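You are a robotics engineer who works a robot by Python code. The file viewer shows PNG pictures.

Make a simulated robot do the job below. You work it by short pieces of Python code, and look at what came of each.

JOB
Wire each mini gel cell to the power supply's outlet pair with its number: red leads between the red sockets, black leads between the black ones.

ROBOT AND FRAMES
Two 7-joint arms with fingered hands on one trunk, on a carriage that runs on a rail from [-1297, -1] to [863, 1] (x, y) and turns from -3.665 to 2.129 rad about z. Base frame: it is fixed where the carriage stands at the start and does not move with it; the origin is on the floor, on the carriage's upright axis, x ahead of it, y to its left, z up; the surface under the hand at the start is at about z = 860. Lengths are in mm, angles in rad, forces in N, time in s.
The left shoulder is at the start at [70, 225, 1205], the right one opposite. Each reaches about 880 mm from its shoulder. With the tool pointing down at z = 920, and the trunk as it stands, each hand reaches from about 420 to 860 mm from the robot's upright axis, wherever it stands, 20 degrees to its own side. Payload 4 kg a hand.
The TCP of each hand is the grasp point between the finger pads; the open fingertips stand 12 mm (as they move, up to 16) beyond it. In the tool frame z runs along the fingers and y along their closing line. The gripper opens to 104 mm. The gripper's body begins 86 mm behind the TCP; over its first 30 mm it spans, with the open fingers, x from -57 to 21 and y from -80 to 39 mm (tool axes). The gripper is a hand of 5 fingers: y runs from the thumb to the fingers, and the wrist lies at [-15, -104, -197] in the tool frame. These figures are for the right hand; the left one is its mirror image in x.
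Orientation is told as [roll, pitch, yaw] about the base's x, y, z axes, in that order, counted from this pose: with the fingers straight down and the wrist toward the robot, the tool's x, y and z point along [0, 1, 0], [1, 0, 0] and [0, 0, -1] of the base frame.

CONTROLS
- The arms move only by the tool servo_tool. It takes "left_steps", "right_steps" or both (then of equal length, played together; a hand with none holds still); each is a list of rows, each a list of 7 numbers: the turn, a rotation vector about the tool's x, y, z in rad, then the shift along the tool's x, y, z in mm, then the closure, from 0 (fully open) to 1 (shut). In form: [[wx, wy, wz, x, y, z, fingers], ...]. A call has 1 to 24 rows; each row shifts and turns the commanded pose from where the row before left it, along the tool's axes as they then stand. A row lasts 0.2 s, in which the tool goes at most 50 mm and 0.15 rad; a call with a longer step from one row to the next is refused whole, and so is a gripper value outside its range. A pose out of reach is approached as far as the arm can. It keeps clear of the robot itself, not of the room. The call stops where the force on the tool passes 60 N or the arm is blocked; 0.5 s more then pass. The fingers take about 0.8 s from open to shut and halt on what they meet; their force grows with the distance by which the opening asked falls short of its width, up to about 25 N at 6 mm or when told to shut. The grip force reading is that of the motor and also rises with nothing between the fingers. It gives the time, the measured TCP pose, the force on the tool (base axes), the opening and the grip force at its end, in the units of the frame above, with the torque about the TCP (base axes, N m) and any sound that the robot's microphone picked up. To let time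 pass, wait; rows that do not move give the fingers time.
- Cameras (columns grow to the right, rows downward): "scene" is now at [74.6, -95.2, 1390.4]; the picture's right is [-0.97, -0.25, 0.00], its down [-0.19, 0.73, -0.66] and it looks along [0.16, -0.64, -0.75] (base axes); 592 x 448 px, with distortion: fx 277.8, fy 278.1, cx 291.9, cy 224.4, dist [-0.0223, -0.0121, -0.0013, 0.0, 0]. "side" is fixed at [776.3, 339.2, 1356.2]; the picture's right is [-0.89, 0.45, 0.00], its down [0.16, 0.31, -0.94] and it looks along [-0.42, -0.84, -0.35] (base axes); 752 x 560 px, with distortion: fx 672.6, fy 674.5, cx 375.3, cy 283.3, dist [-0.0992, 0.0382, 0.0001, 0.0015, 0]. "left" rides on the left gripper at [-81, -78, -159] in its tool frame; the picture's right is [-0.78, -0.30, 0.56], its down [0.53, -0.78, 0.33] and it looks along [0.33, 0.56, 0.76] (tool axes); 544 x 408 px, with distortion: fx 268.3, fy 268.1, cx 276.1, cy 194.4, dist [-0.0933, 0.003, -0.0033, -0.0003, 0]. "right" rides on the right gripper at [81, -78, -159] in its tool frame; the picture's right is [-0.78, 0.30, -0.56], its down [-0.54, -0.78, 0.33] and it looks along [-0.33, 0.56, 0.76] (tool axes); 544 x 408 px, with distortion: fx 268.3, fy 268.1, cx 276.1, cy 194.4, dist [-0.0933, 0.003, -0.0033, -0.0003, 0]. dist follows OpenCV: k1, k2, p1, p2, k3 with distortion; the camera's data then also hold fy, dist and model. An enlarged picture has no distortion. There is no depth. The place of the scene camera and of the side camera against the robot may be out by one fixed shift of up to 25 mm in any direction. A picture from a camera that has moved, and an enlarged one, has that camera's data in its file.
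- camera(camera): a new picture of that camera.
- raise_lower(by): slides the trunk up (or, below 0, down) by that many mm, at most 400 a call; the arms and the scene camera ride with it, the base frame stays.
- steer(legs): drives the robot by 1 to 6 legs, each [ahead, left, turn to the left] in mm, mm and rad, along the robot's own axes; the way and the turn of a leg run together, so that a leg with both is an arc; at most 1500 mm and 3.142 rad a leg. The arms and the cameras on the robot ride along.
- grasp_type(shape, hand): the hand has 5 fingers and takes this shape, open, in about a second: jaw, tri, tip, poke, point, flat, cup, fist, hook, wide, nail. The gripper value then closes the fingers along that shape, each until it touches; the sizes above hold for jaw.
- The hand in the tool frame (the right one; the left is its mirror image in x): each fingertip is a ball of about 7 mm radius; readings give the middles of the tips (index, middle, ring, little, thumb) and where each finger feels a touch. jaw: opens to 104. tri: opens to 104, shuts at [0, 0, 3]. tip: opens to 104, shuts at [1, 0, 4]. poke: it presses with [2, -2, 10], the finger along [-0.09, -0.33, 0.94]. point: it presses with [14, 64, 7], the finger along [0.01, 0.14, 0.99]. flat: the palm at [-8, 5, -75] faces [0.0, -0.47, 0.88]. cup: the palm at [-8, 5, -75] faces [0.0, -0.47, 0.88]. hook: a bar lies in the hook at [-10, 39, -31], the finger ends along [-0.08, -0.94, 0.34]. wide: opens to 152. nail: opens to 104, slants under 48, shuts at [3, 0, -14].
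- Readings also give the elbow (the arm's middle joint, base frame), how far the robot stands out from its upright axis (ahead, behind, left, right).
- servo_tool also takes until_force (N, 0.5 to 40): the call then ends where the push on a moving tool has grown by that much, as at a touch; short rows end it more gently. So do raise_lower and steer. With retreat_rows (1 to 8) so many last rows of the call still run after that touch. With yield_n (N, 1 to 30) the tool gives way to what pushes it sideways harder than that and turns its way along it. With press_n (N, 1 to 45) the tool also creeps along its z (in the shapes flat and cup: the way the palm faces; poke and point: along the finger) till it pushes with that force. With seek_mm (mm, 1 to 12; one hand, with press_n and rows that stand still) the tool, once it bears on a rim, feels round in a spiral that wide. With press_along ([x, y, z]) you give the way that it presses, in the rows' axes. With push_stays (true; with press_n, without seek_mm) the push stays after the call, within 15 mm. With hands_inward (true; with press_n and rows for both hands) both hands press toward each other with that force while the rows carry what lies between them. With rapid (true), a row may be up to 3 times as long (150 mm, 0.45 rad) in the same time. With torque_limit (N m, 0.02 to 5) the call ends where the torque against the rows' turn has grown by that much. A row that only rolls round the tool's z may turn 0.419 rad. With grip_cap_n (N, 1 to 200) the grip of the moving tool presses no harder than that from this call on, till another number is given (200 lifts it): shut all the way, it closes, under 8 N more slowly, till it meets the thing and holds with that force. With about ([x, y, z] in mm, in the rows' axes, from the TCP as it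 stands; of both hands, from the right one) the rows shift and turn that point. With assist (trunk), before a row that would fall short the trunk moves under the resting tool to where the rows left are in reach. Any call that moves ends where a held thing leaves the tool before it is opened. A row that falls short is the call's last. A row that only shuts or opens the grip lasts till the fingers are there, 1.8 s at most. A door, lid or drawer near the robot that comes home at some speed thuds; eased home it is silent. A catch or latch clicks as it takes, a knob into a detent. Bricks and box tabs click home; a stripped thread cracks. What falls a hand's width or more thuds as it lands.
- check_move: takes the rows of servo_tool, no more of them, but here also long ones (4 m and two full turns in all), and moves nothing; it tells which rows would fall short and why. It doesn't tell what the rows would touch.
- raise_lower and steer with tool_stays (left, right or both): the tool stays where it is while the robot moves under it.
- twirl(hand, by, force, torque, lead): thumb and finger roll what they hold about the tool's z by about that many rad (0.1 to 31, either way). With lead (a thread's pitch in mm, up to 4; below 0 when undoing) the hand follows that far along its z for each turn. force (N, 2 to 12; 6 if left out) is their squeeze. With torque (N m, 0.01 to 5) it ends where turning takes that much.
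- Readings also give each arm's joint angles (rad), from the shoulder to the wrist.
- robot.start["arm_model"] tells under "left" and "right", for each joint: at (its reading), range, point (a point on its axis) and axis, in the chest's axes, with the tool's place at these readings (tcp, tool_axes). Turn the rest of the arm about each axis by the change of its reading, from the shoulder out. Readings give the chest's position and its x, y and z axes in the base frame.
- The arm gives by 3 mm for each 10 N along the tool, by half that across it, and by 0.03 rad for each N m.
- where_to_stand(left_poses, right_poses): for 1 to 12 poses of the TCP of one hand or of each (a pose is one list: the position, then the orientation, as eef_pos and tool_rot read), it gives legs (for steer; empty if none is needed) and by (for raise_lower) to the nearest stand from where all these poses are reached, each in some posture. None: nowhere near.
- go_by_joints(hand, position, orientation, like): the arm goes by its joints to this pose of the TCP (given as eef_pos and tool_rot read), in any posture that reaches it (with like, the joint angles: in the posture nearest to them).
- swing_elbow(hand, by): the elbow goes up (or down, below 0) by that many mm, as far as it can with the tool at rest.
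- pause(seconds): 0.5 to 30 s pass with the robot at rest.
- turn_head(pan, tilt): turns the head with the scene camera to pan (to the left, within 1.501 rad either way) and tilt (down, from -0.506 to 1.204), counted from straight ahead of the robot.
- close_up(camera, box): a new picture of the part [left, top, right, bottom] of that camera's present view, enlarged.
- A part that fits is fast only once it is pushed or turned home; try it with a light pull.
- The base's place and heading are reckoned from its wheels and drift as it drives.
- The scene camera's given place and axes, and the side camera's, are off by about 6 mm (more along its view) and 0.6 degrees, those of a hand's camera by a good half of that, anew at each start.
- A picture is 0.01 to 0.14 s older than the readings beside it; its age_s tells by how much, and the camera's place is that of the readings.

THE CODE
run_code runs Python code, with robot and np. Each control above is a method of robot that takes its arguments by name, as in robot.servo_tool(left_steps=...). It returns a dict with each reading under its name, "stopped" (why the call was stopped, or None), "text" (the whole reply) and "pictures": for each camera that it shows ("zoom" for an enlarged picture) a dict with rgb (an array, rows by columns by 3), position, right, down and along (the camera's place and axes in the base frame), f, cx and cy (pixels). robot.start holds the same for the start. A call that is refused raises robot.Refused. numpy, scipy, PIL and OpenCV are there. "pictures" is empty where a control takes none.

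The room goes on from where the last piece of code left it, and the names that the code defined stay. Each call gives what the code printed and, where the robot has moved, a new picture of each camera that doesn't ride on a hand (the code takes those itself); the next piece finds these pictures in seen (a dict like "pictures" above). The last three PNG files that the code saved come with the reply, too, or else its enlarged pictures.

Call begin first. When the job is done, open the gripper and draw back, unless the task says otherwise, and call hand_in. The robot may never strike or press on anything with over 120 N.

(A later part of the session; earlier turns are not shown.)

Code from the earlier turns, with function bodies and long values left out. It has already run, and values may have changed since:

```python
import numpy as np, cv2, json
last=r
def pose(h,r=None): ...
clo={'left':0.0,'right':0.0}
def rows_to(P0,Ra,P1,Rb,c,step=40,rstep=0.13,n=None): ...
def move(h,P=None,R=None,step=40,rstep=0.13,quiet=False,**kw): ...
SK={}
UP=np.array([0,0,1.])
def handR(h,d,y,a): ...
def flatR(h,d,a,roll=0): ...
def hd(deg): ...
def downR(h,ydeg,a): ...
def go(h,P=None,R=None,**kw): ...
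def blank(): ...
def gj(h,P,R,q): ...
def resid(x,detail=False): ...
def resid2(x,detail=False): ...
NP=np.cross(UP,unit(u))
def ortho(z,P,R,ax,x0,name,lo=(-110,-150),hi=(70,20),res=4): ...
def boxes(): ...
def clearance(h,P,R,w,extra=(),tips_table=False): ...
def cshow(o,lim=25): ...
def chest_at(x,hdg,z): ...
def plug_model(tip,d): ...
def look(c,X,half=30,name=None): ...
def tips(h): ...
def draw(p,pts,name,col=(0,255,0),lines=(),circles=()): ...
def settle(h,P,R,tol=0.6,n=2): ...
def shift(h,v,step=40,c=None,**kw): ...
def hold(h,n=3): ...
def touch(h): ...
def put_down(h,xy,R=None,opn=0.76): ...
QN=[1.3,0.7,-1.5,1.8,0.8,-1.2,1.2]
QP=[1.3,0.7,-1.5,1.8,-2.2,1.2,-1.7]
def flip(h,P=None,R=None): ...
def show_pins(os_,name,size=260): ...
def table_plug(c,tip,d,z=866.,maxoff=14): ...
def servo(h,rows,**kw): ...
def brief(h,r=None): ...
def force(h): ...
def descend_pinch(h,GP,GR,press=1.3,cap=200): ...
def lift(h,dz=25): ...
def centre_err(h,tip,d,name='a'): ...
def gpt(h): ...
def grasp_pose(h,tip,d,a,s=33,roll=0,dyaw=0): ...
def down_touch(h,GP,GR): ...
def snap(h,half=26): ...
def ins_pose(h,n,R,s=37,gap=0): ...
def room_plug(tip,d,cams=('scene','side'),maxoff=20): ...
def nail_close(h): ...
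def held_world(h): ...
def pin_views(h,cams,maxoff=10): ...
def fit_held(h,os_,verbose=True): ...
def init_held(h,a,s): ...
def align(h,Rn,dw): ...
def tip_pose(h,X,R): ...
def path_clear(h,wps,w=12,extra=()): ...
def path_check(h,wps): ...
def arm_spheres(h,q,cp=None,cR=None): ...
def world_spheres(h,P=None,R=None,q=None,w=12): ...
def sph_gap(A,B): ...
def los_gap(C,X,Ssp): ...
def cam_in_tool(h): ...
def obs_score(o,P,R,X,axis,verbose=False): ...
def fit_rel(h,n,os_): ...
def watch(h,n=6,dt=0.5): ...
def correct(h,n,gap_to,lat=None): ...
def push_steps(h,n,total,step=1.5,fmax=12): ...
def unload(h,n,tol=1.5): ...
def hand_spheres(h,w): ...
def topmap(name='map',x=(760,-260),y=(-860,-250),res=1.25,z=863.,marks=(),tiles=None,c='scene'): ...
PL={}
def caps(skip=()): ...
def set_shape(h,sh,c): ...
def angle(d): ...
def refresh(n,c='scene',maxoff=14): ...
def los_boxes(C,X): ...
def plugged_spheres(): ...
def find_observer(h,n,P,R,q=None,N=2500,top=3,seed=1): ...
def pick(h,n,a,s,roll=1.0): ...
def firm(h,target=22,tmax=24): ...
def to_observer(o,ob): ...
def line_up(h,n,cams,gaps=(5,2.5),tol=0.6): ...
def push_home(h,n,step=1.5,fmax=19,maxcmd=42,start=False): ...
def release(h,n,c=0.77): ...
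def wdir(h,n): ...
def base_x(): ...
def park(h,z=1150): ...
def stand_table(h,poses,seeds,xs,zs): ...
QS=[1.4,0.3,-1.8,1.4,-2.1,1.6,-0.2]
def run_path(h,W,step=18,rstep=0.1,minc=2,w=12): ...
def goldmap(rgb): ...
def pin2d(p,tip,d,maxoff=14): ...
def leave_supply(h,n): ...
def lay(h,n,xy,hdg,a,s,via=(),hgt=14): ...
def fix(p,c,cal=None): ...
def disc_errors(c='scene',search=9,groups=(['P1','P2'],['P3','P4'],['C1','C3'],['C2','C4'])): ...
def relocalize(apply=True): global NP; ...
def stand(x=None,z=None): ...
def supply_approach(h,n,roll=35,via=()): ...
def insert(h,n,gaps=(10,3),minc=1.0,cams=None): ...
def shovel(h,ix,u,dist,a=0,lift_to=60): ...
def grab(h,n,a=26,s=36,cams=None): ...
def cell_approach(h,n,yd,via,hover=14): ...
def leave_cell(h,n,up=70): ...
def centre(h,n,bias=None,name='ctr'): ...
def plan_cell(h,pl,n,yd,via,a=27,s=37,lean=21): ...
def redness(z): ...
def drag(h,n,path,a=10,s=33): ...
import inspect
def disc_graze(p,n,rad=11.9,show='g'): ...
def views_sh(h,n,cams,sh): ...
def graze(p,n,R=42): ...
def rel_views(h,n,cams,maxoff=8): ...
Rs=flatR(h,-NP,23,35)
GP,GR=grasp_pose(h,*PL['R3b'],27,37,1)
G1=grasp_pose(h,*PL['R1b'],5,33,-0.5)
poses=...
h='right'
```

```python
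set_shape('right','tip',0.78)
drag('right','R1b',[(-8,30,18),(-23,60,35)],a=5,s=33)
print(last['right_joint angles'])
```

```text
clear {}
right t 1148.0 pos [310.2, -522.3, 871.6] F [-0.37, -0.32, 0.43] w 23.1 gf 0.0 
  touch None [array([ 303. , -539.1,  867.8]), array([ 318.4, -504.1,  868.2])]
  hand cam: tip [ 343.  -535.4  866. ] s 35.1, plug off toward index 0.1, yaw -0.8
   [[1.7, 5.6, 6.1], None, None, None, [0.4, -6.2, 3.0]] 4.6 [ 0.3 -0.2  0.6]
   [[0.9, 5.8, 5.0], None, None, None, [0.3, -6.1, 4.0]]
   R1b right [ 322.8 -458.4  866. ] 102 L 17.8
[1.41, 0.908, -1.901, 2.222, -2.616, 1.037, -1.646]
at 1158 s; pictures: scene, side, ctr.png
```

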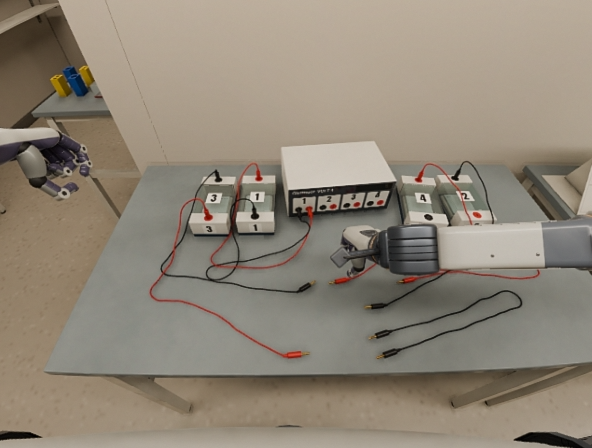

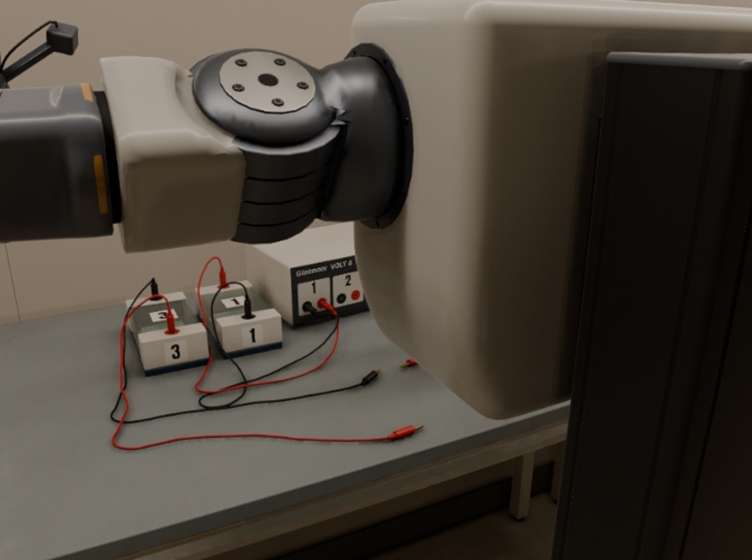

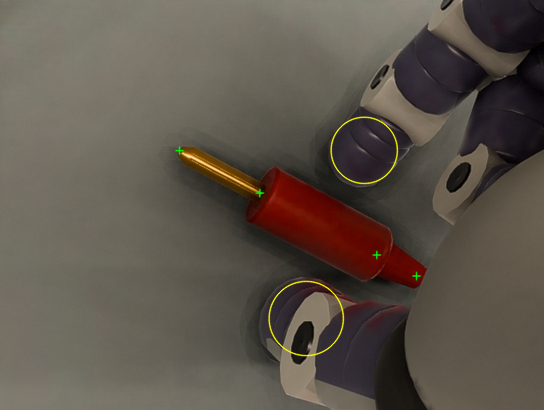

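```python
h='right'; set_shape(h,'nail',0.78)
refresh('R3b',h,maxoff=20)
init_held(h,23,36); Rs=flatR(h,-NP,23,35); GP,GR=grasp_pose(h,*PL['R3b'],27,37,1)
HI=[tip_pose(h,[290,-410,1000],flatR(h,hd(92),23,0)),tip_pose(h,[380,-450,1120],flatR(h,hd(80),23,0)),tip_pose(h,[440,-480,1190],flatR(h,hd(65),23,5)),tip_pose(h,[400,-570,1080],flatR(h,hd(35),23,20))]
W=[(GP+UP*70,GR),(GP,GR),(GP+UP*50,GR)]+HI+[tip_pose(h,SK['P2k']+NP*70+UP*20,Rs),tip_pose(h,SK['P2k']+NP*30,Rs),tip_pose(h,SK['P2k']-NP*20,Rs)]
t=path_check(h,W); print(t,path_clear(h,W,22), cshow(clearance(h,GP,GR,23,caps(['R3b'])),10))
assert t.startswith('every')
grab(h,'R3b',27,37,cams=[h,'scene'])
```

```text
R3b right [ 246.3 -396.7  866. ] 96 L 17.5
every row is in reach {'table': 2.2, 'PS': 8.7, 'P1r': 11.7, 'P1rc': 14.7} {'table': 2.2}
  clear {'table': 2.2}
  OFF by 3.3 mm 0.005 rad
right t 1168.9 pos [213.8, -401.1, 853.8] F [0.42, -0.07, 0.57] w 22.3 gf 0.2 
  touch [[-3.3, 22.1, -7.7], None, None, None, None] [array([ 211.4, -420.2,  866.7]), array([ 207.2, -382.7,  868.5])]
  hand cam: tip [ 247.6 -397.5  866. ] s 38.5, plug off toward index -0.6, yaw 0.5
right t 1173.0 pos [213.4, -400.5, 853.4] F [0.06, 0.15, 3.52] w 7.2 gf 5.0 
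   [[1.9, 5.6, -12.2], None, None, None, [1.0, -7.8, -13.2]]
right t 1174.6 pos [213.3, -399.5, 859.8] F [-0.2, 0.17, -0.22] w 6.9 gf 2.7 
   [[2.9, 4.0, -12.8], None, None, None, [1.8, -6.9, -13.2]]
right t 1177.2 pos [213.2, -400.4, 879.3] F [0.1, 0.2, -0.2] w 4.3 gf 11.3 
  held: tip [37.4 -7.1  2. ] sd [0.6 0.9 2. ] lean 29.8 side -5.6 s 38.8 axis at grip [  3.9  -3.3 -17.3]
   res [('right', [0.0, 0.0, -0.0]), ('scene', [-1.3, 0.0, -0.0])]
at 1177 s; pictures: scene, side, ctr.png
```

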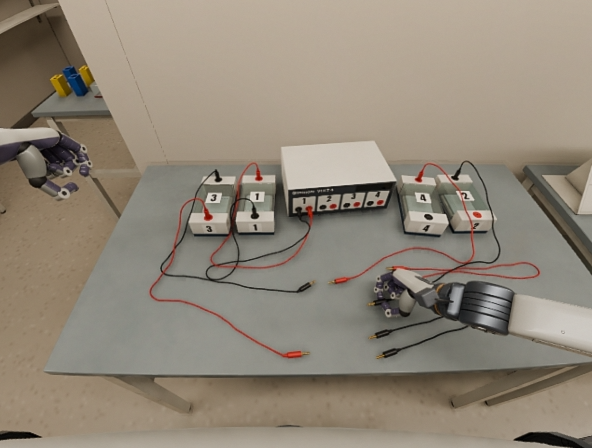

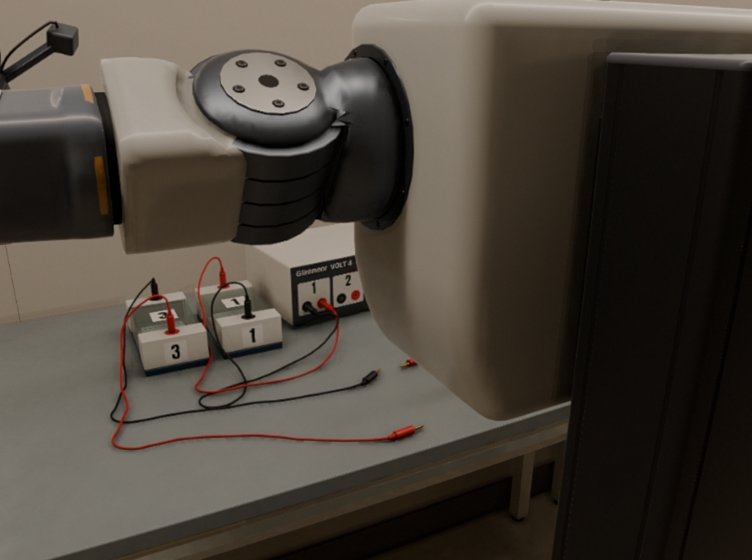

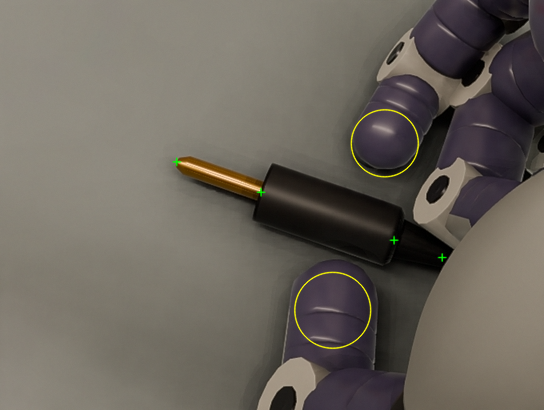

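```python
h='right'
def carry(h,W,uf=2.0,step=15):
    for P,R in W:
        t=path_check(h,[(P,R)]); assert t.startswith('every'),t
        P0,R0_=pose(h); rows=rows_to(P0,R0_,P,R,clo[h],step,0.08); 
        r=move(h,P,R,step=step,rstep=0.08,quiet=True,until_force=uf); hold(h,2); brief(h)
        if r['stopped']: print('  STOPPED',r['stopped']); return False
    return True
carry(h,[tip_pose(h,[240,-410,1020],flatR(h,hd(92),25,0)),tip_pose(h,[270,-430,1170],flatR(h,hd(85),25,0))]); print(touch(h),last['right_joint angles'])
```

```text
right t 1183.1 pos [205.3, -418.9, 1007.5] F [-0.08, 0.13, -0.27] w 5.2 gf 11.8 
right t 1190.2 pos [235.2, -434.2, 1155.9] F [0.17, -0.3, -0.01] w 4.8 gf 11.1 
[[1.4, 2.2, -11.7], None, None, None, [2.9, -7.7, -12.2]] [1.251, 1.302, -1.005, 2.449, -1.927, 1.215, -1.73]
at 1190 s; pictures: scene, side
```

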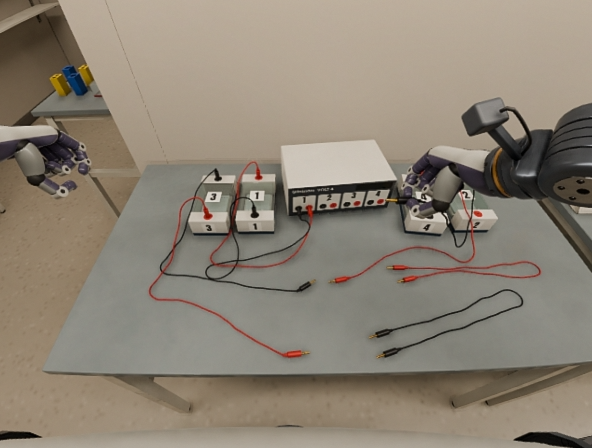

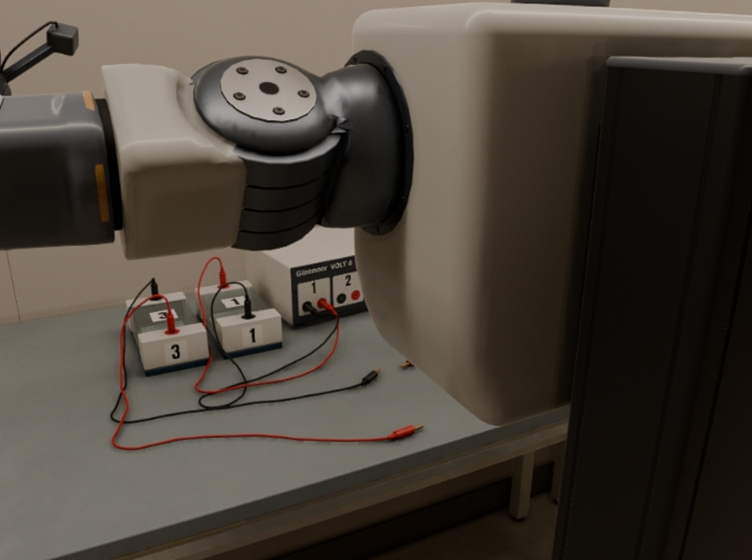

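```python
carry(h,[tip_pose(h,[410,-480,1190],flatR(h,hd(70),25,5))]); print(touch(h),last['right_joint angles'])
look('left',[20,-680,960],200,'a'); look('scene',[20,-680,960],200,'b'); look('side',[150,-680,960],250,'c');
```

```text
right t 1197.1 pos [374.4, -474.2, 1174.6] F [-0.17, 0.03, 0.11] w 4.7 gf 11.0 
[[3.5, 3.1, -11.9], None, None, None, [3.1, -7.6, -12.8]] [1.445, 0.62, -1.148, 2.246, -2.115, 1.738, -1.182]
at 1197 s; pictures: scene, side, a.png, b.png, c.png
```

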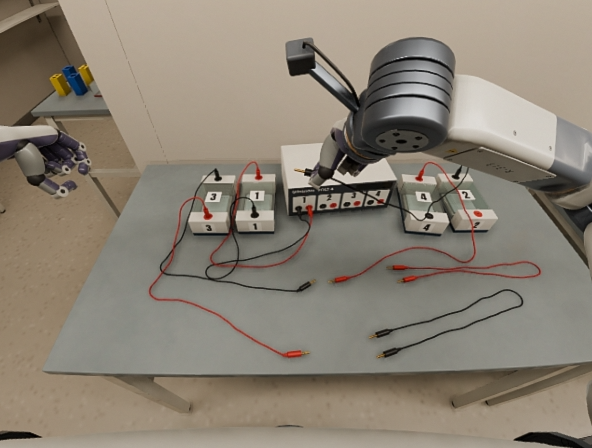

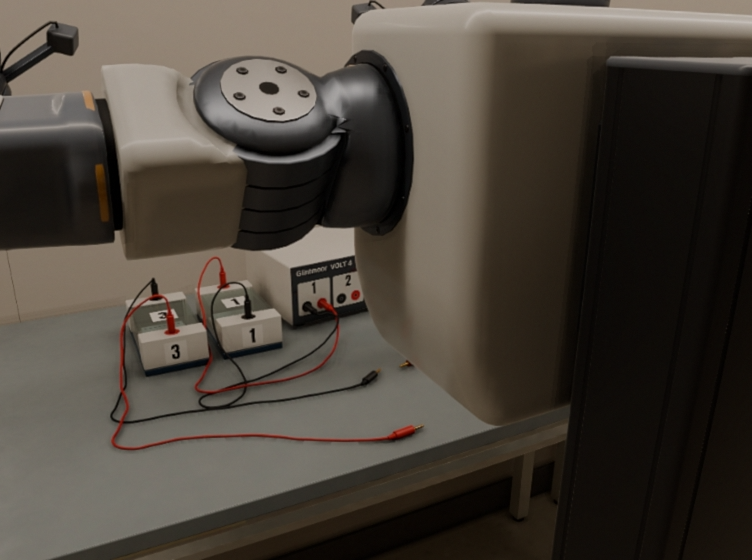

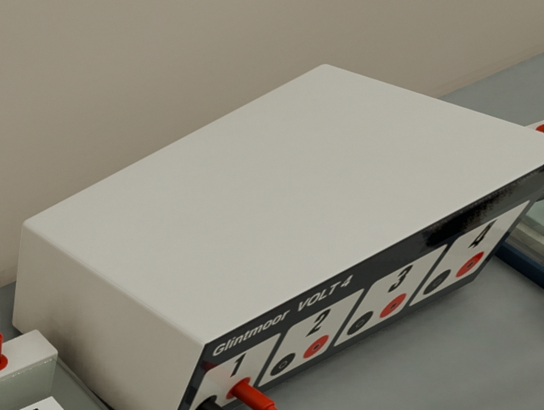

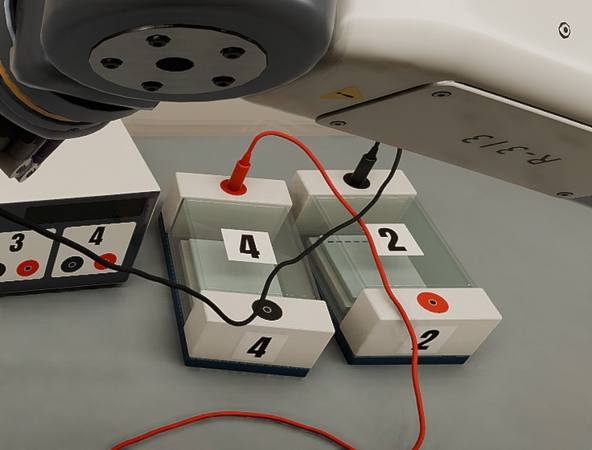

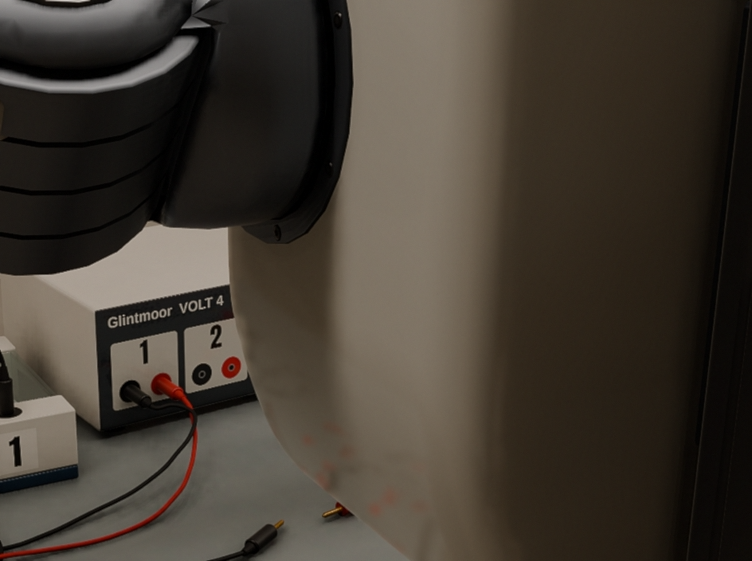

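```python
carry(h,[tip_pose(h,[495,-540,1170],flatR(h,hd(68),25,5))]); print(touch(h),last['right_joint angles'])
look('scene',[20,-680,960],200,'b');
```

```text
right t 1202.4 pos [462.0, -531.5, 1155.6] F [-0.12, -0.11, 0.25] w 4.7 gf 11.5 
[[2.5, 3.4, -12.8], None, None, None, [2.9, -7.7, -12.8]] [1.456, 0.353, -1.258, 1.941, -2.25, 1.677, -1.162]
at 1202 s; pictures: scene, side, b.png
```

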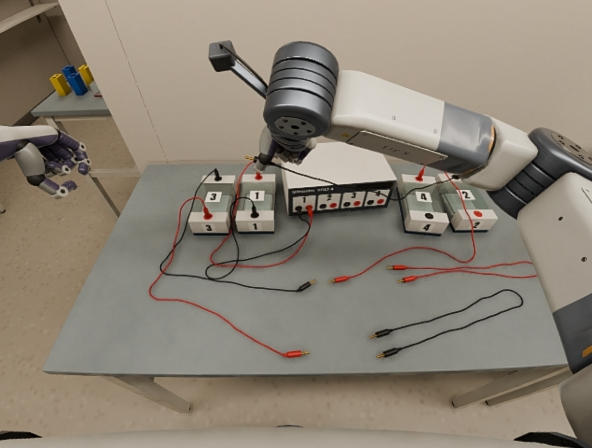

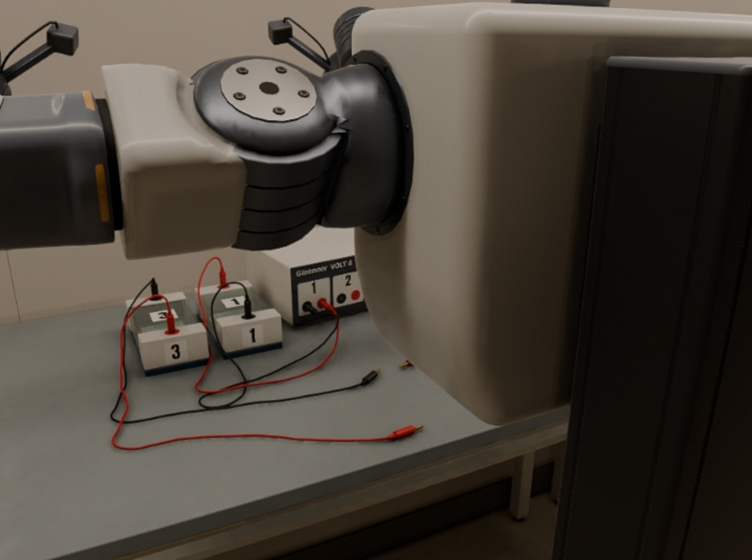

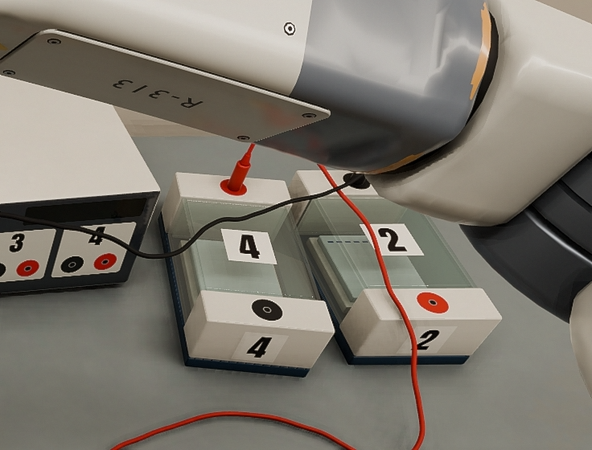

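```python
fit_held(h,pin_views(h,[h,'scene']))
Rs=align(h,flatR(h,-NP,24,35),-NP)
W=[tip_pose(h,[450,-530,1070],flatR(h,hd(62),25,8)),tip_pose(h,[380,-545,1000],flatR(h,hd(40),25,20)),tip_pose(h,SK['P2k']+NP*110+UP*55,Rs)]
run_path(h,W,step=12,rstep=0.07,minc=10)
look('scene',[120,-660,900],220,'b');
```

```text
held: tip [35.3 -4.7  2.8] sd [0.3 0.4 0.8] lean 22.2 side -4.7 s 37.0 axis at grip [  1.2  -1.7 -11.2]
   res [('right', [0.0, 0.0, -0.0]), ('scene', [-0.0, -0.5, 0.2])]
  path {} every row is in reach
right t 1209.3 pos [309.2, -540.1, 945.4] F [0.6, 0.4, 0.5] w 4.7 gf 11.0 
  q [0.937, 0.616, -1.157, 1.869, -2.313, 1.662, -0.318] elbow [15.8, -304.9, 1113.2] [[3.5, 2.1, -11.9], None, None, None, [3.9, -8.6, -13.0]]
at 1209 s; pictures: scene, side, b.png
```

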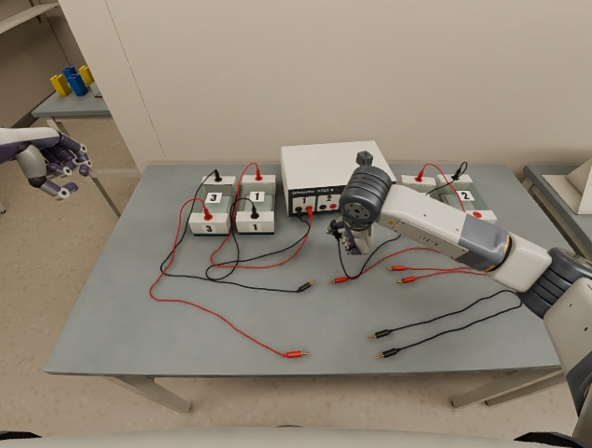

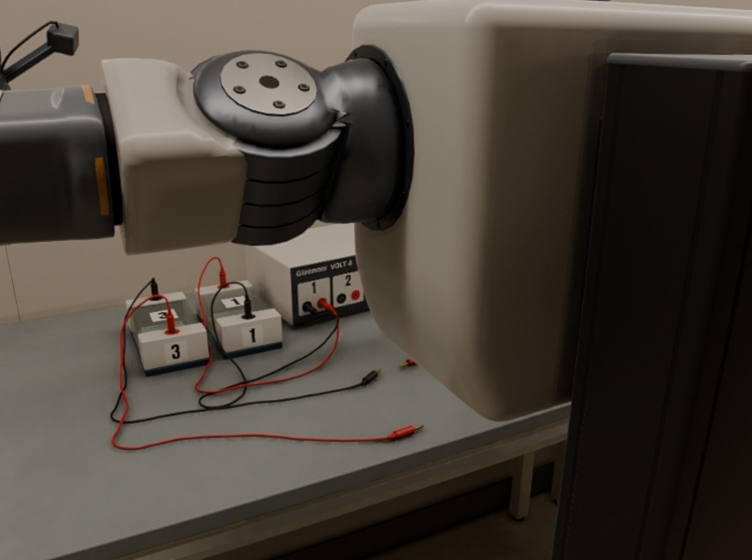

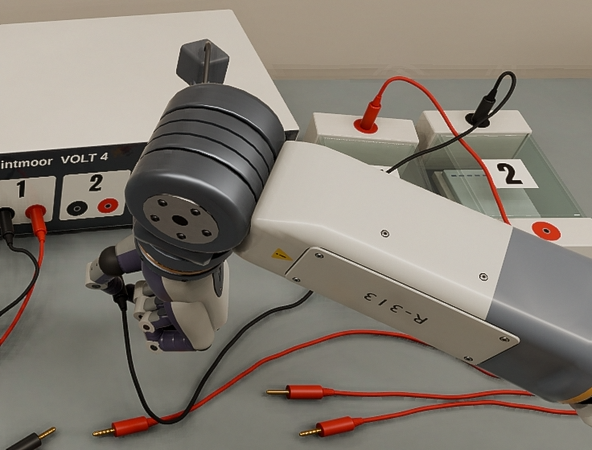

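```python
run_path(h,[tip_pose(h,SK['P2k']+NP*60+UP*25,Rs),tip_pose(h,SK['P2k']+NP*20,Rs)],step=12)
OB=find_observer(h,'P2k',*tip_pose(h,SK['P2k']+NP*3,Rs),N=12000,top=4)
fit_rel(h,'P2k',rel_views(h,'P2k',[h,'scene','side']))
```

```text
path {'P1rc': 19.1, 'table': 20.5} every row is in reach
right t 1212.1 pos [316.8, -628.8, 891.0] F [-0.1, 0.1, 0.5] w 4.7 gf 11.1 
  q [0.977, 0.452, -1.194, 1.429, -2.34, 1.457, -0.511] elbow [63.3, -331.9, 1108.4] [[3.0, 3.2, -12.3], None, None, None, [3.6, -8.1, -12.9]]
  obs [ 554.8 -501.7  939.6] [-0.69, -0.42, -2.1] {'los': 9.6, 'az': 76.5, 'el': 30.9, 'dist': 470.6, 'clear': 61.5, 'gap': 209.6, 'margin': 0.8}
  obs [ 488.8 -408.   947.2] [-1.24, -0.09, -2.23] {'los': 9.1, 'az': 75.0, 'el': 30.5, 'dist': 448.3, 'clear': 50.5, 'gap': 170.6, 'margin': 0.8}
  obs [ 610.4 -528.2  914.5] [-0.61, -0.23, -1.63] {'los': 9.1, 'az': 75.0, 'el': 30.5, 'dist': 448.3, 'clear': 43.4, 'gap': 272.9, 'margin': 0.6}
  obs [ 570.9 -479.7  946.8] [-0.99, -0.27, -1.82] {'los': 10.1, 'az': 76.8, 'el': 29.8, 'dist': 497.6, 'clear': 69.1, 'gap': 239.3, 'margin': 0.7}
   right disc (array([-0.5, -0.1,  0.2]), np.float64(10.09), np.float64(0.98)) pin (np.float64(18.4), np.float64(3.9))
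   scene disc (array([0.1, 0. , 0.2]), np.float64(10.05), np.float64(0.72)) pin None
   side disc (array([ 0.1,  0. , -0.1]), np.float64(10.04), np.float64(0.73)) pin None
  gap 20.3 lateral [-1.  -0.1  1. ] sd [0.6 0.4 2.9] tilt 0.8 [-0.5 -0.  -0.6] res [('right', [0.0, 0.0, 0.0])]
at 1212 s; pictures: scene, side, rel.png
```

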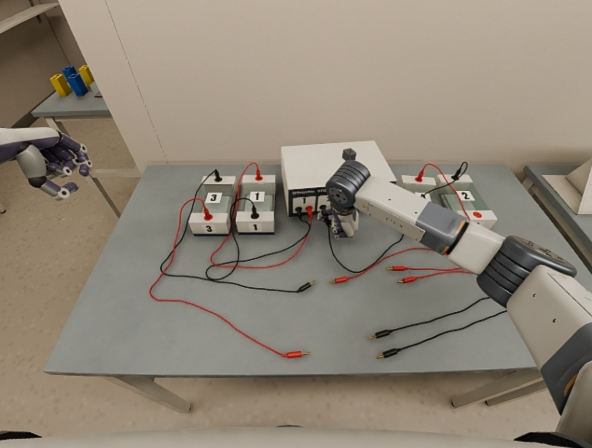

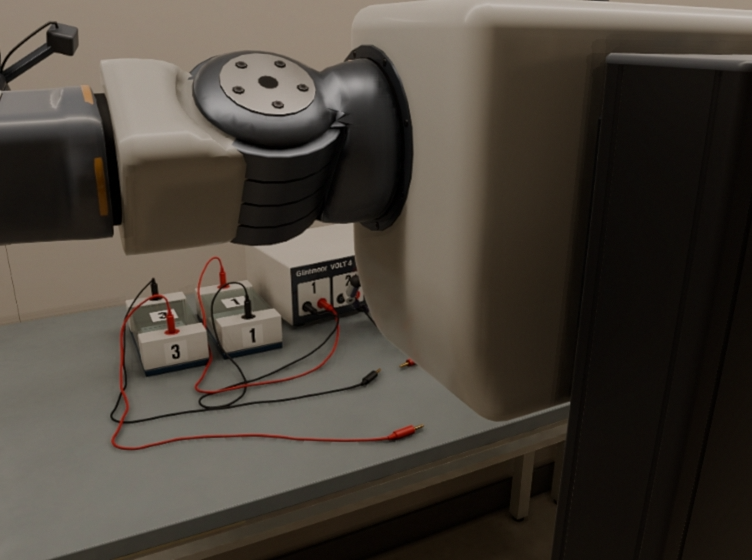

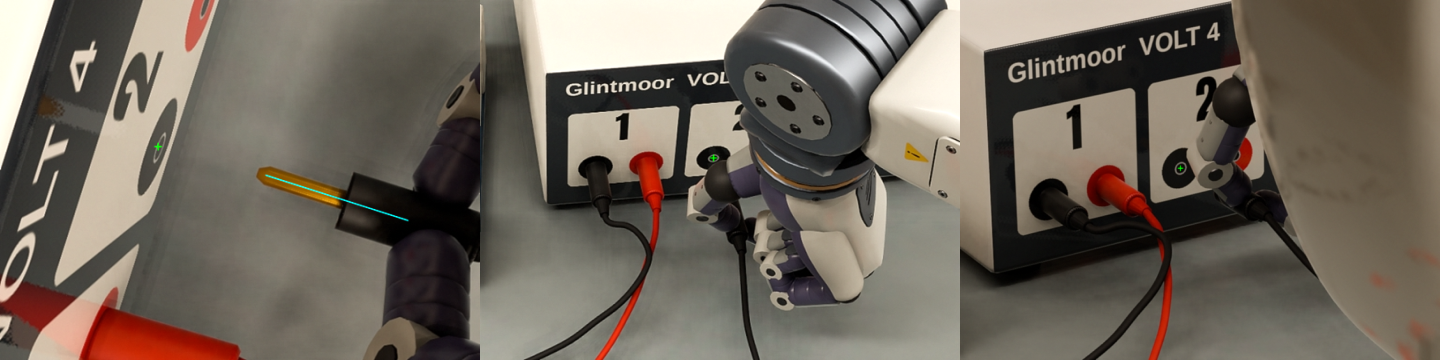

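```python
to_observer('left',OB[1]); fit_rel(h,'P2k',rel_views(h,'P2k',[h,'left']))
```

```text
obs path {} every row is in reach
  gap to other arm 174
   right disc (array([ 1. ,  0.1, -5.4]), np.float64(10.34), np.float64(0.99)) pin (np.float64(18.3), np.float64(3.9))
   left disc (array([1.1, 0.1, 1. ]), np.float64(10.02), np.float64(1.0)) pin (np.float64(15.7), np.float64(4.0))
  gap 20.3 lateral [-2.  -0.2  1.1] sd [0.1 0.3 0.2] tilt 0.6 [-0.6 -0.1 -0.1] res [('right', [0.0, -0.5, -0.0]), ('left', [-0.0, 0.5, 0.0])]
at 1216 s; pictures: scene, side, rel.png
```

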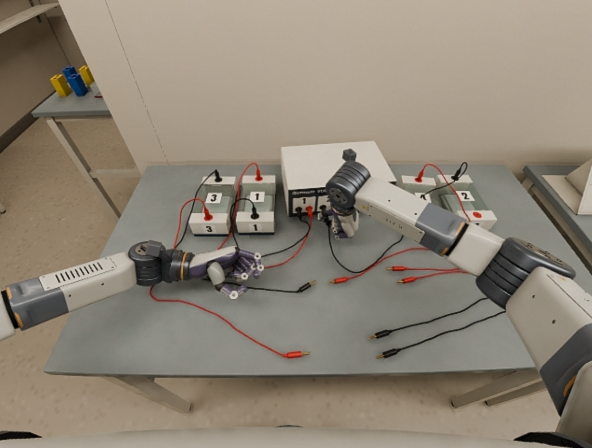

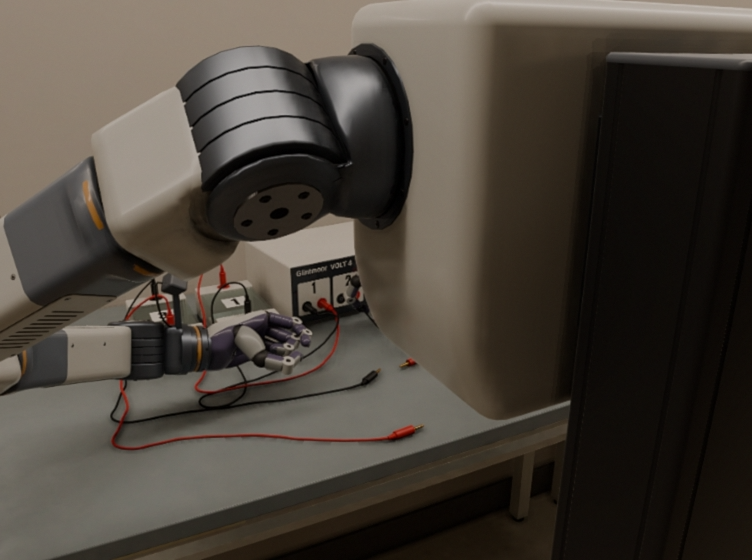

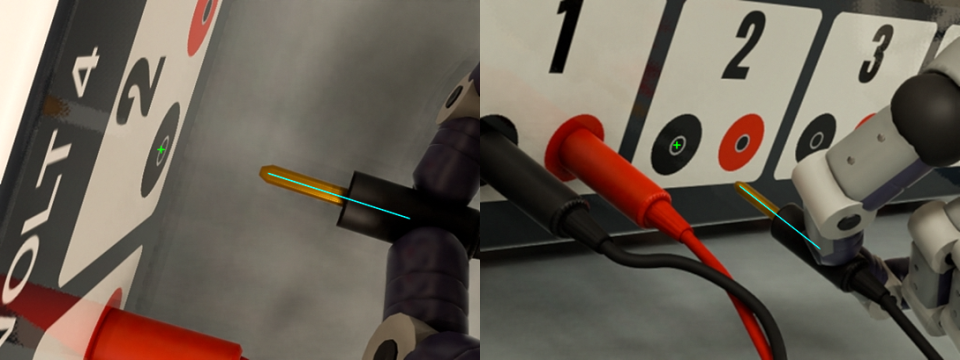

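```python
sn,why=insert(h,'P2k',gaps=(8,3),cams=[h,'left'])
look('left',SK['P2k']+NP*15,45,'b'); look(h,SK['P2k']+NP*15,40,'c');
```

```text
right disc (array([ 1.1,  0.1, -7.4]), np.float64(10.53), np.float64(0.93)) pin (np.float64(18.1), np.float64(3.9))
   left disc (array([1.3, 0.2, 1. ]), np.float64(10.02), np.float64(1.0)) pin (np.float64(15.0), np.float64(3.6))
  gap 7.5 lateral [-1.1 -0.1 -0.1] sd [0.1 0.3 0.2] tilt 2.1 [-2.1 -0.2  0.1] res [('right', [0.0, -0.3, 0.0]), ('left', [-0.0, 0.3, 0.0])]
   right disc (array([ 0.2, -1.2,  0.1]), -1, np.float64(1.0)) pin (np.float64(18.1), np.float64(3.9))
   left disc (array([1. , 0.1, 0.8]), np.float64(10.05), np.float64(0.94)) pin (np.float64(15.9), np.float64(3.6))
  gap 2.8 lateral [ 0.2  0.  -0.6] sd [0.1 0.3 0.2] tilt 1.1 [ 0.1  0.  -1.1] res [('right', [0.0, -0.3, 0.0]), ('left', [-0.0, 0.3, -0.0])]
   right disc (array([ 0.4, -0.2,  0.1]), -1, np.float64(1.0)) pin (np.float64(18.2), np.float64(4.0))
   left disc (array([1.2, 0.1, 1. ]), np.float64(10.04), np.float64(0.96)) pin (np.float64(15.7), np.float64(3.6))
  gap 3.2 lateral [0.8 0.1 0.3] sd [0.1 0.3 0.2] tilt 1.5 [ 1.1  0.1 -0.9] res [('right', [0.0, -0.1, -0.0]), ('left', [-0.0, 0.1, -0.0])]
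   right disc (array([-0.6, -0.1, -0.1]), -1, np.float64(1.0)) pin (np.float64(18.1), np.float64(3.9))
   left disc (array([1.1, 0.1, 0.9]), np.float64(10.04), np.float64(0.94)) pin (np.float64(16.3), np.float64(3.6))
  gap 3.2 lateral [0.2 0.  0.4] sd [0.1 0.3 0.2] tilt 1.7 [ 1.6  0.2 -0.7] res [('right', [0.0, -0.3, -0.0]), ('left', [-0.0, 0.3, 0.0])]
  at full depth {'PS': 10.6}
  depth:push/side -0.8:0.1/0.3 -0.7:0.2/0.2 0.8:-0.1/0.5 2.4:0.3/0.2 3.4:0.2/0.2 5.2:1.6/0.9 6.5:2.2/0.2 7.1:2.6/0.3 9.3:2.7/0.4 10.5:2.3/0.4 11.3:3.7/1.3 13.0:5.3/1.0 13.3:6.3/1.1 15.9:6.3/0.4 16.2:8.4/1.1 17.7:9.7/1.0 18.8:7.8/0.7['snap'] 20.2:8.5/0.5
  end: home snapped True gf 25.3 F [-0.7  8.5 -0.4]
at 1238 s; pictures: scene, side, rel.png, b.png, c.png
```

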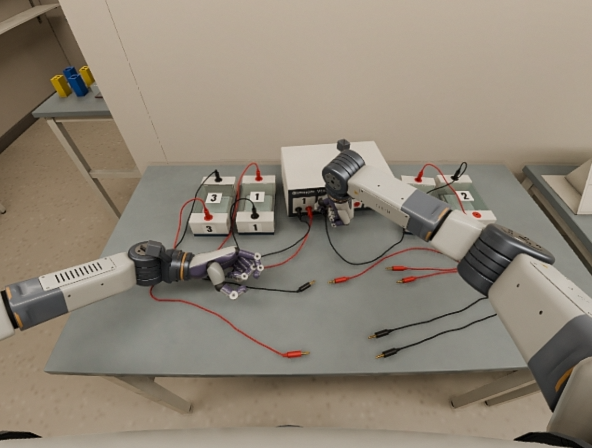

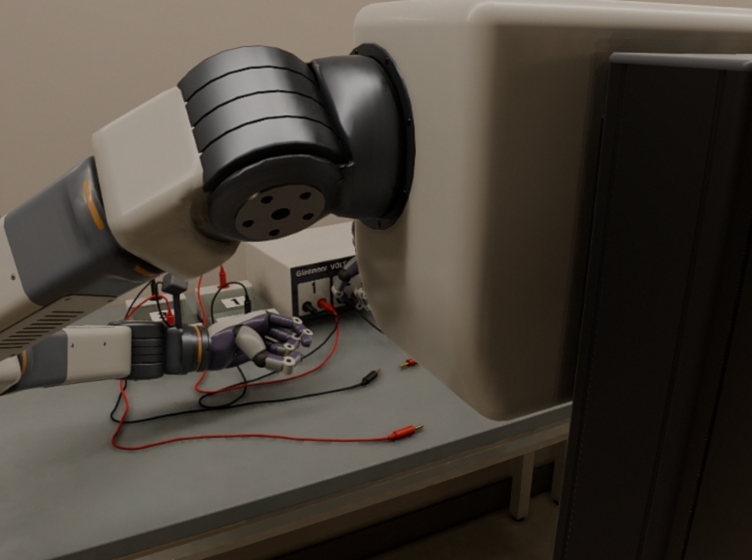

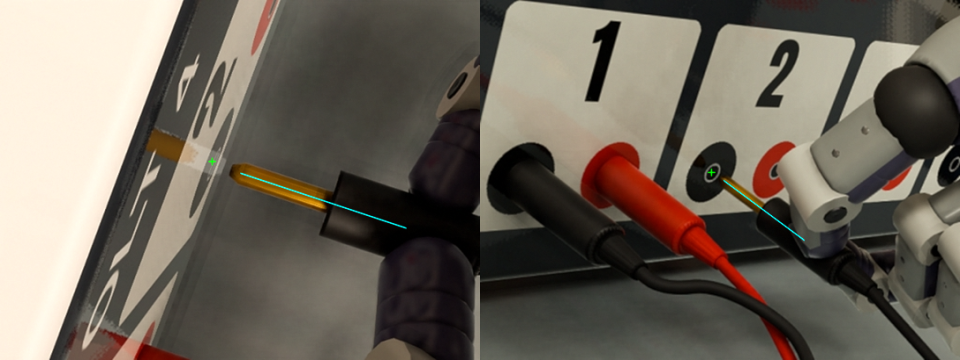

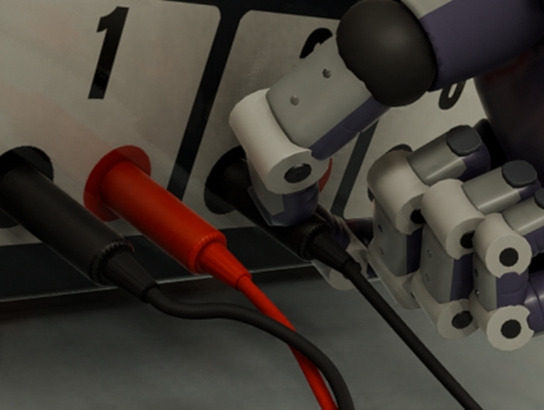

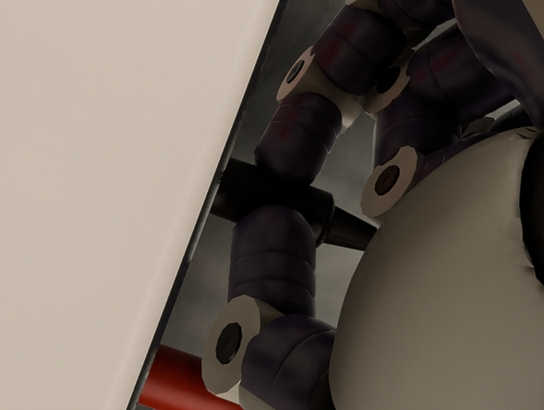

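```python
leave_supply(h,'P2k'); look('left',SK['P2k']+NP*15,45,'b')
park('left'); park('right')
for n in list(PL):
    try: refresh(n)
    except AssertionError as e: print(n,e,PL[n])
topmap(x=(450,-300),y=(-850,-250),res=1.6,marks=[(n,PL[n][0]) for n in PL],tiles=(2,2))
```

```text
right t 1242.4 pos [322.5, -667.0, 891.4] F [0.14, 1.12, -0.56] w 3.9 gf 25.2 
right t 1244.5 pos [322.5, -667.0, 891.4] F [-0.14, -0.17, 0.09] w 24.8 gf 0.0 
   None
right t 1249.0 pos [286.0, -647.2, 940.9] F [0.17, -0.06, 0.03] w 24.8 gf 0.1 
  parked left [1.203, 1.567, -1.037, 2.075, 1.583, -1.002, 0.656]
  parked right [1.066, 1.545, -0.897, 2.093, -1.593, 1.012, -2.456]
   L3b scene [ 352.2 -466.3  866. ] -57 L 15.8
   L4b scene [ 374.6 -298.9  866. ] -85 L 17.5
   R1b scene [ 322.2 -460.2  866. ] 102 L 17.8
   R2a scene [ 172.5 -498.8  866. ] 90 L 18.8
   R2b scene [ 155.  -458.8  866. ] 103 L 17.7
   R4a scene [ 248.2 -327.   866. ] 106 L 18.8
   R4b scene [ 240.5 -287.1  866. ] 106 L 18.7
at 1259 s; pictures: scene, side, b.png, map.png
```

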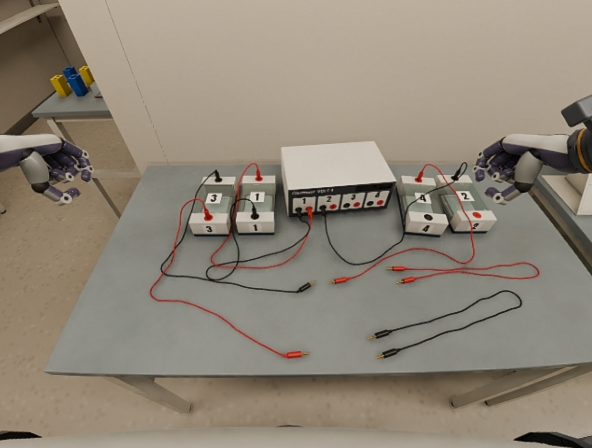

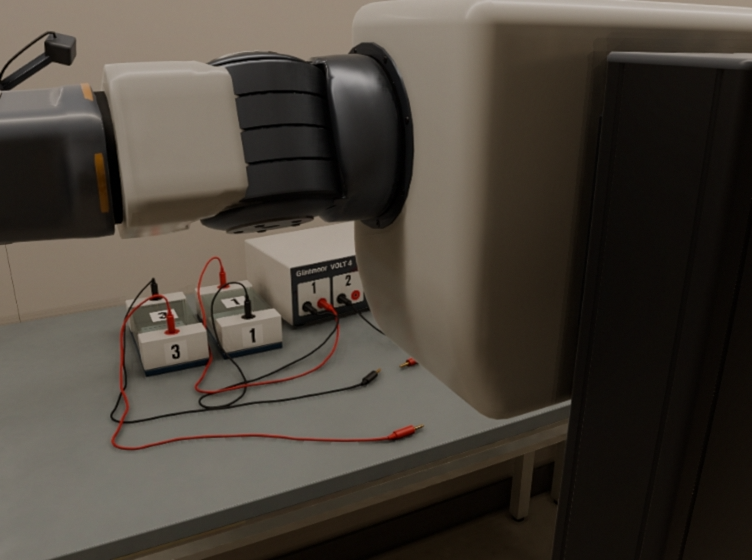

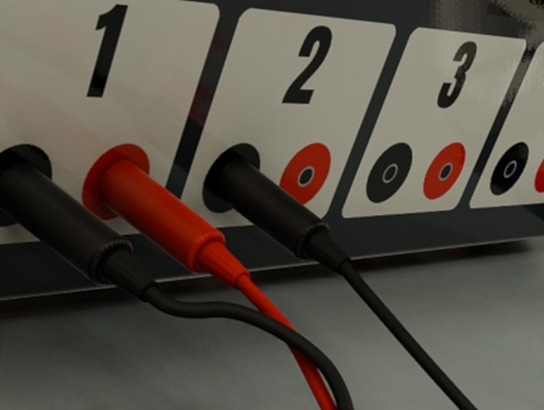

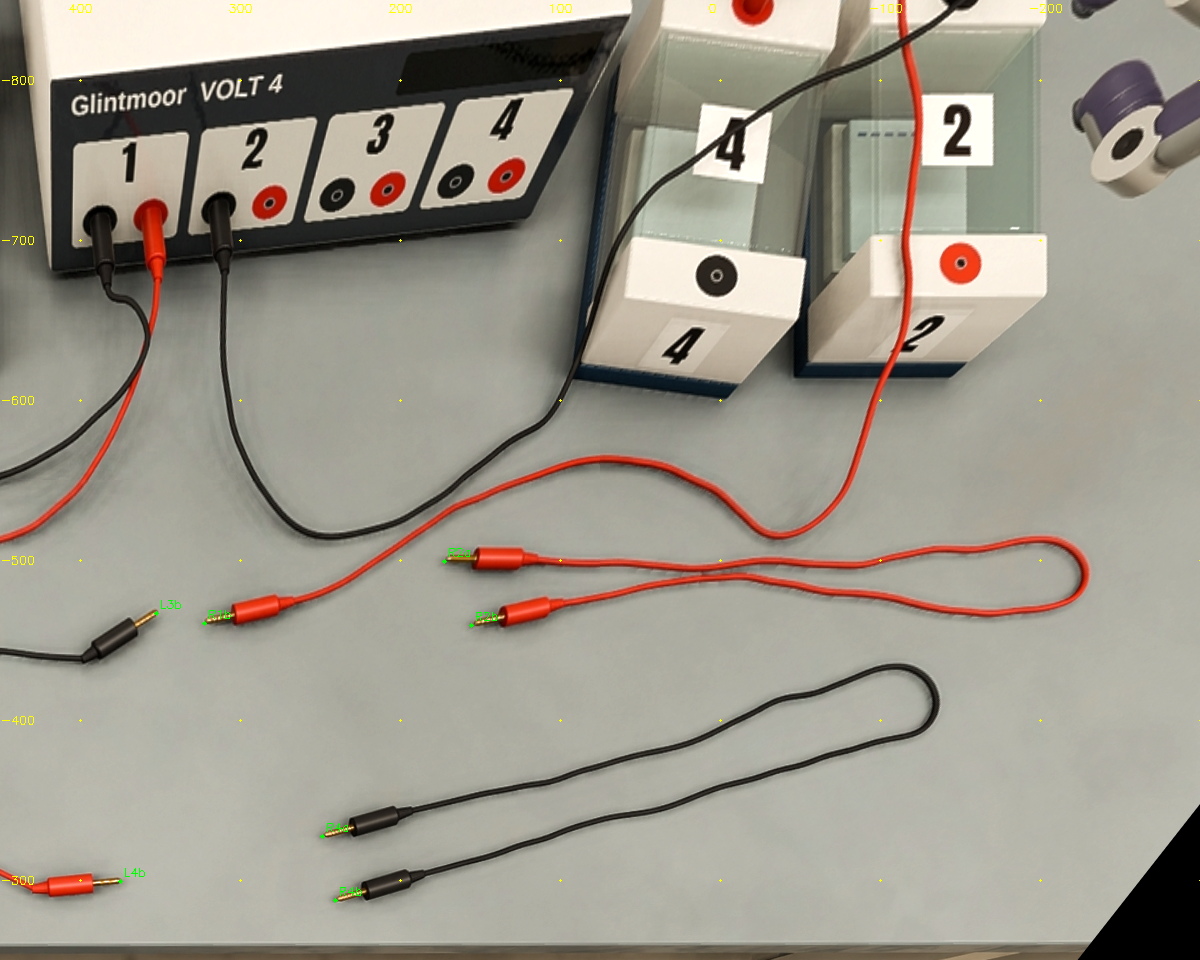

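```python
h='right'; set_shape(h,'tip',0.78)
GP,GR=grasp_pose(h,*PL['R2b'],5,33,-0.5); go(h,GP+UP*180,GR,quiet=True)
drag(h,'R2b',[(4,18,3),(8,36,6)],a=5,s=33); print(last['right_joint angles'])
```

```text
clear {'R2a': 0.5, 'R2ab': 2.6}
right t 1271.4 pos [121.7, -467.3, 871.6] F [-0.17, 0.1, 0.58] w 22.4 gf 0.0 
  touch None [array([ 125.2, -484.9,  867.7]), array([ 117.7, -448.3,  868.2])]
  hand cam: tip [ 154.9 -458.3  866. ] s 34.4, plug off toward index -1.1, yaw 0.3
   [[0.9, 4.9, 6.2], None, None, None, [-0.7, -5.6, 5.0]] 3.3 [0.1 0.1 0.5]
   [[0.6, 4.9, 5.8], None, None, None, [-0.2, -6.2, 4.8]]
   R2b right [ 161.5 -419.4  866. ] 108 L 18.0
[0.677, 1.445, -1.127, 2.213, -2.274, 0.682, -2.442]
at 1281 s; pictures: scene, side, ctr.png
```

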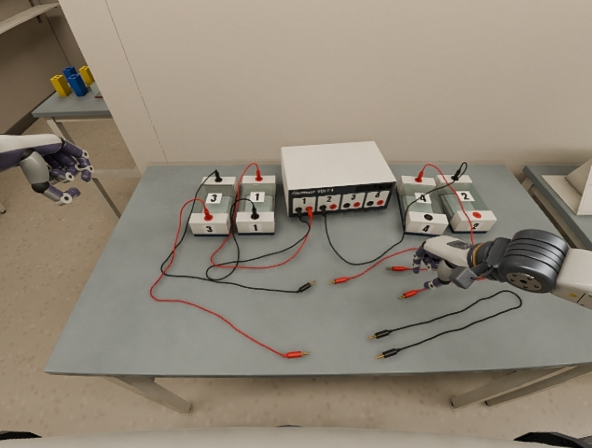

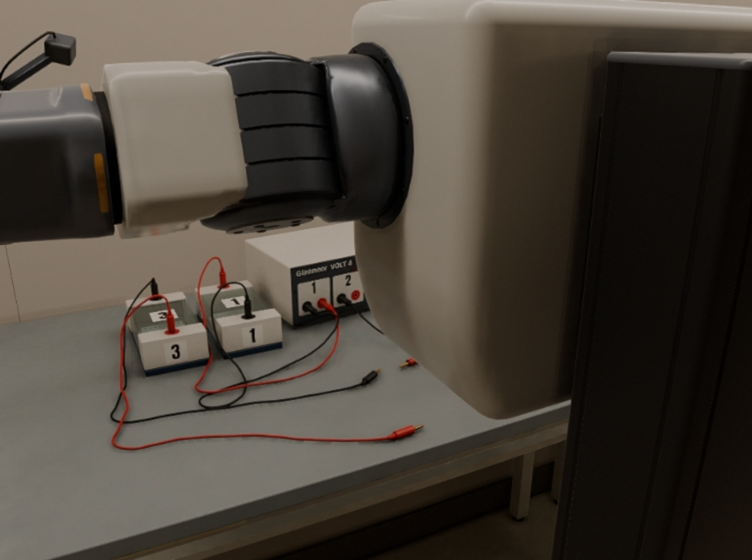

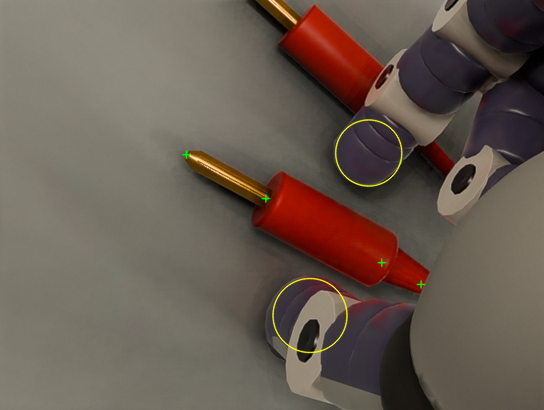

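```python
h='right'; shift(h,UP*20); set_shape(h,'nail',0.78)
refresh('R2a',h,maxoff=20)
def plan_supply(h,pl,n,via,a=27,s=37):
    init_held(h,23,36); Rs=flatR(h,-NP,23,35); GP,GR=grasp_pose(h,*PL[pl],a,s,1)
    W=[(GP+UP*70,GR),(GP,GR),(GP+UP*50,GR)]+[tip_pose(h,X,flatR(h,hd(g),23,r)) for X,g,r in via]+[tip_pose(h,SK[n]+NP*70+UP*20,Rs),tip_pose(h,SK[n]+NP*30,Rs),tip_pose(h,SK[n]-NP*20,Rs)]
    t=path_check(h,W); print(t,path_clear(h,W,22), 'pick',cshow(clearance(h,GP,GR,23,caps([pl])),10)); return t.startswith('every')
VIA=[([250,-500,950],75,5),([290,-560,960],30,22)]
assert plan_supply(h,'R2a','P2r',VIA)
grab(h,'R2a',27,37,cams=[h,'scene'])
```

```text
R2a right [ 173.5 -500.5  866. ] 89 L 18.0
every row is in reach {'table': 2.2, 'P2k': 5.2, 'P2kc': 8.2, 'PS': 8.7} pick {'table': 2.2}
  clear {'table': 2.2}
right t 1292.8 pos [139.8, -499.1, 854.5] F [-0.2, 0.2, 0.97] w 23.5 gf 0.1 
  touch [[-2.9, 21.8, -8.8], None, None, None, None] [array([ 135.4, -518.7,  867.5]), array([ 134.5, -479.1,  868.7])]
  hand cam: tip [ 172.1 -499.3  866. ] s 37.2, plug off toward index -0.3, yaw 0.2
right t 1295.3 pos [139.6, -498.5, 854.0] F [0.11, 0.55, 3.17] w 5.5 gf 4.6 
   [[2.7, 3.1, -11.8], None, None, None, [2.9, -8.4, -14.3]]
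right t 1296.9 pos [139.9, -499.5, 860.3] F [0.16, 0.13, 0.22] w 6.0 gf 3.2 
   [[2.9, 2.2, -11.7], None, None, None, [2.8, -8.6, -12.9]]
right t 1299.6 pos [141.1, -499.4, 880.3] F [0.4, 0.2, -0.5] w 2.9 gf 11.3 
  held: tip [36.2 -5.4  1.5] sd [0.5 0.7 1.5] lean 22.4 side -3.2 s 37.3 axis at grip [  1.8  -3.3 -12.7]
   res [('right', [0.0, 0.0, -0.1]), ('scene', [-0.2, -1.0, 0.5])]
at 1300 s; pictures: scene, side, ctr.png
```

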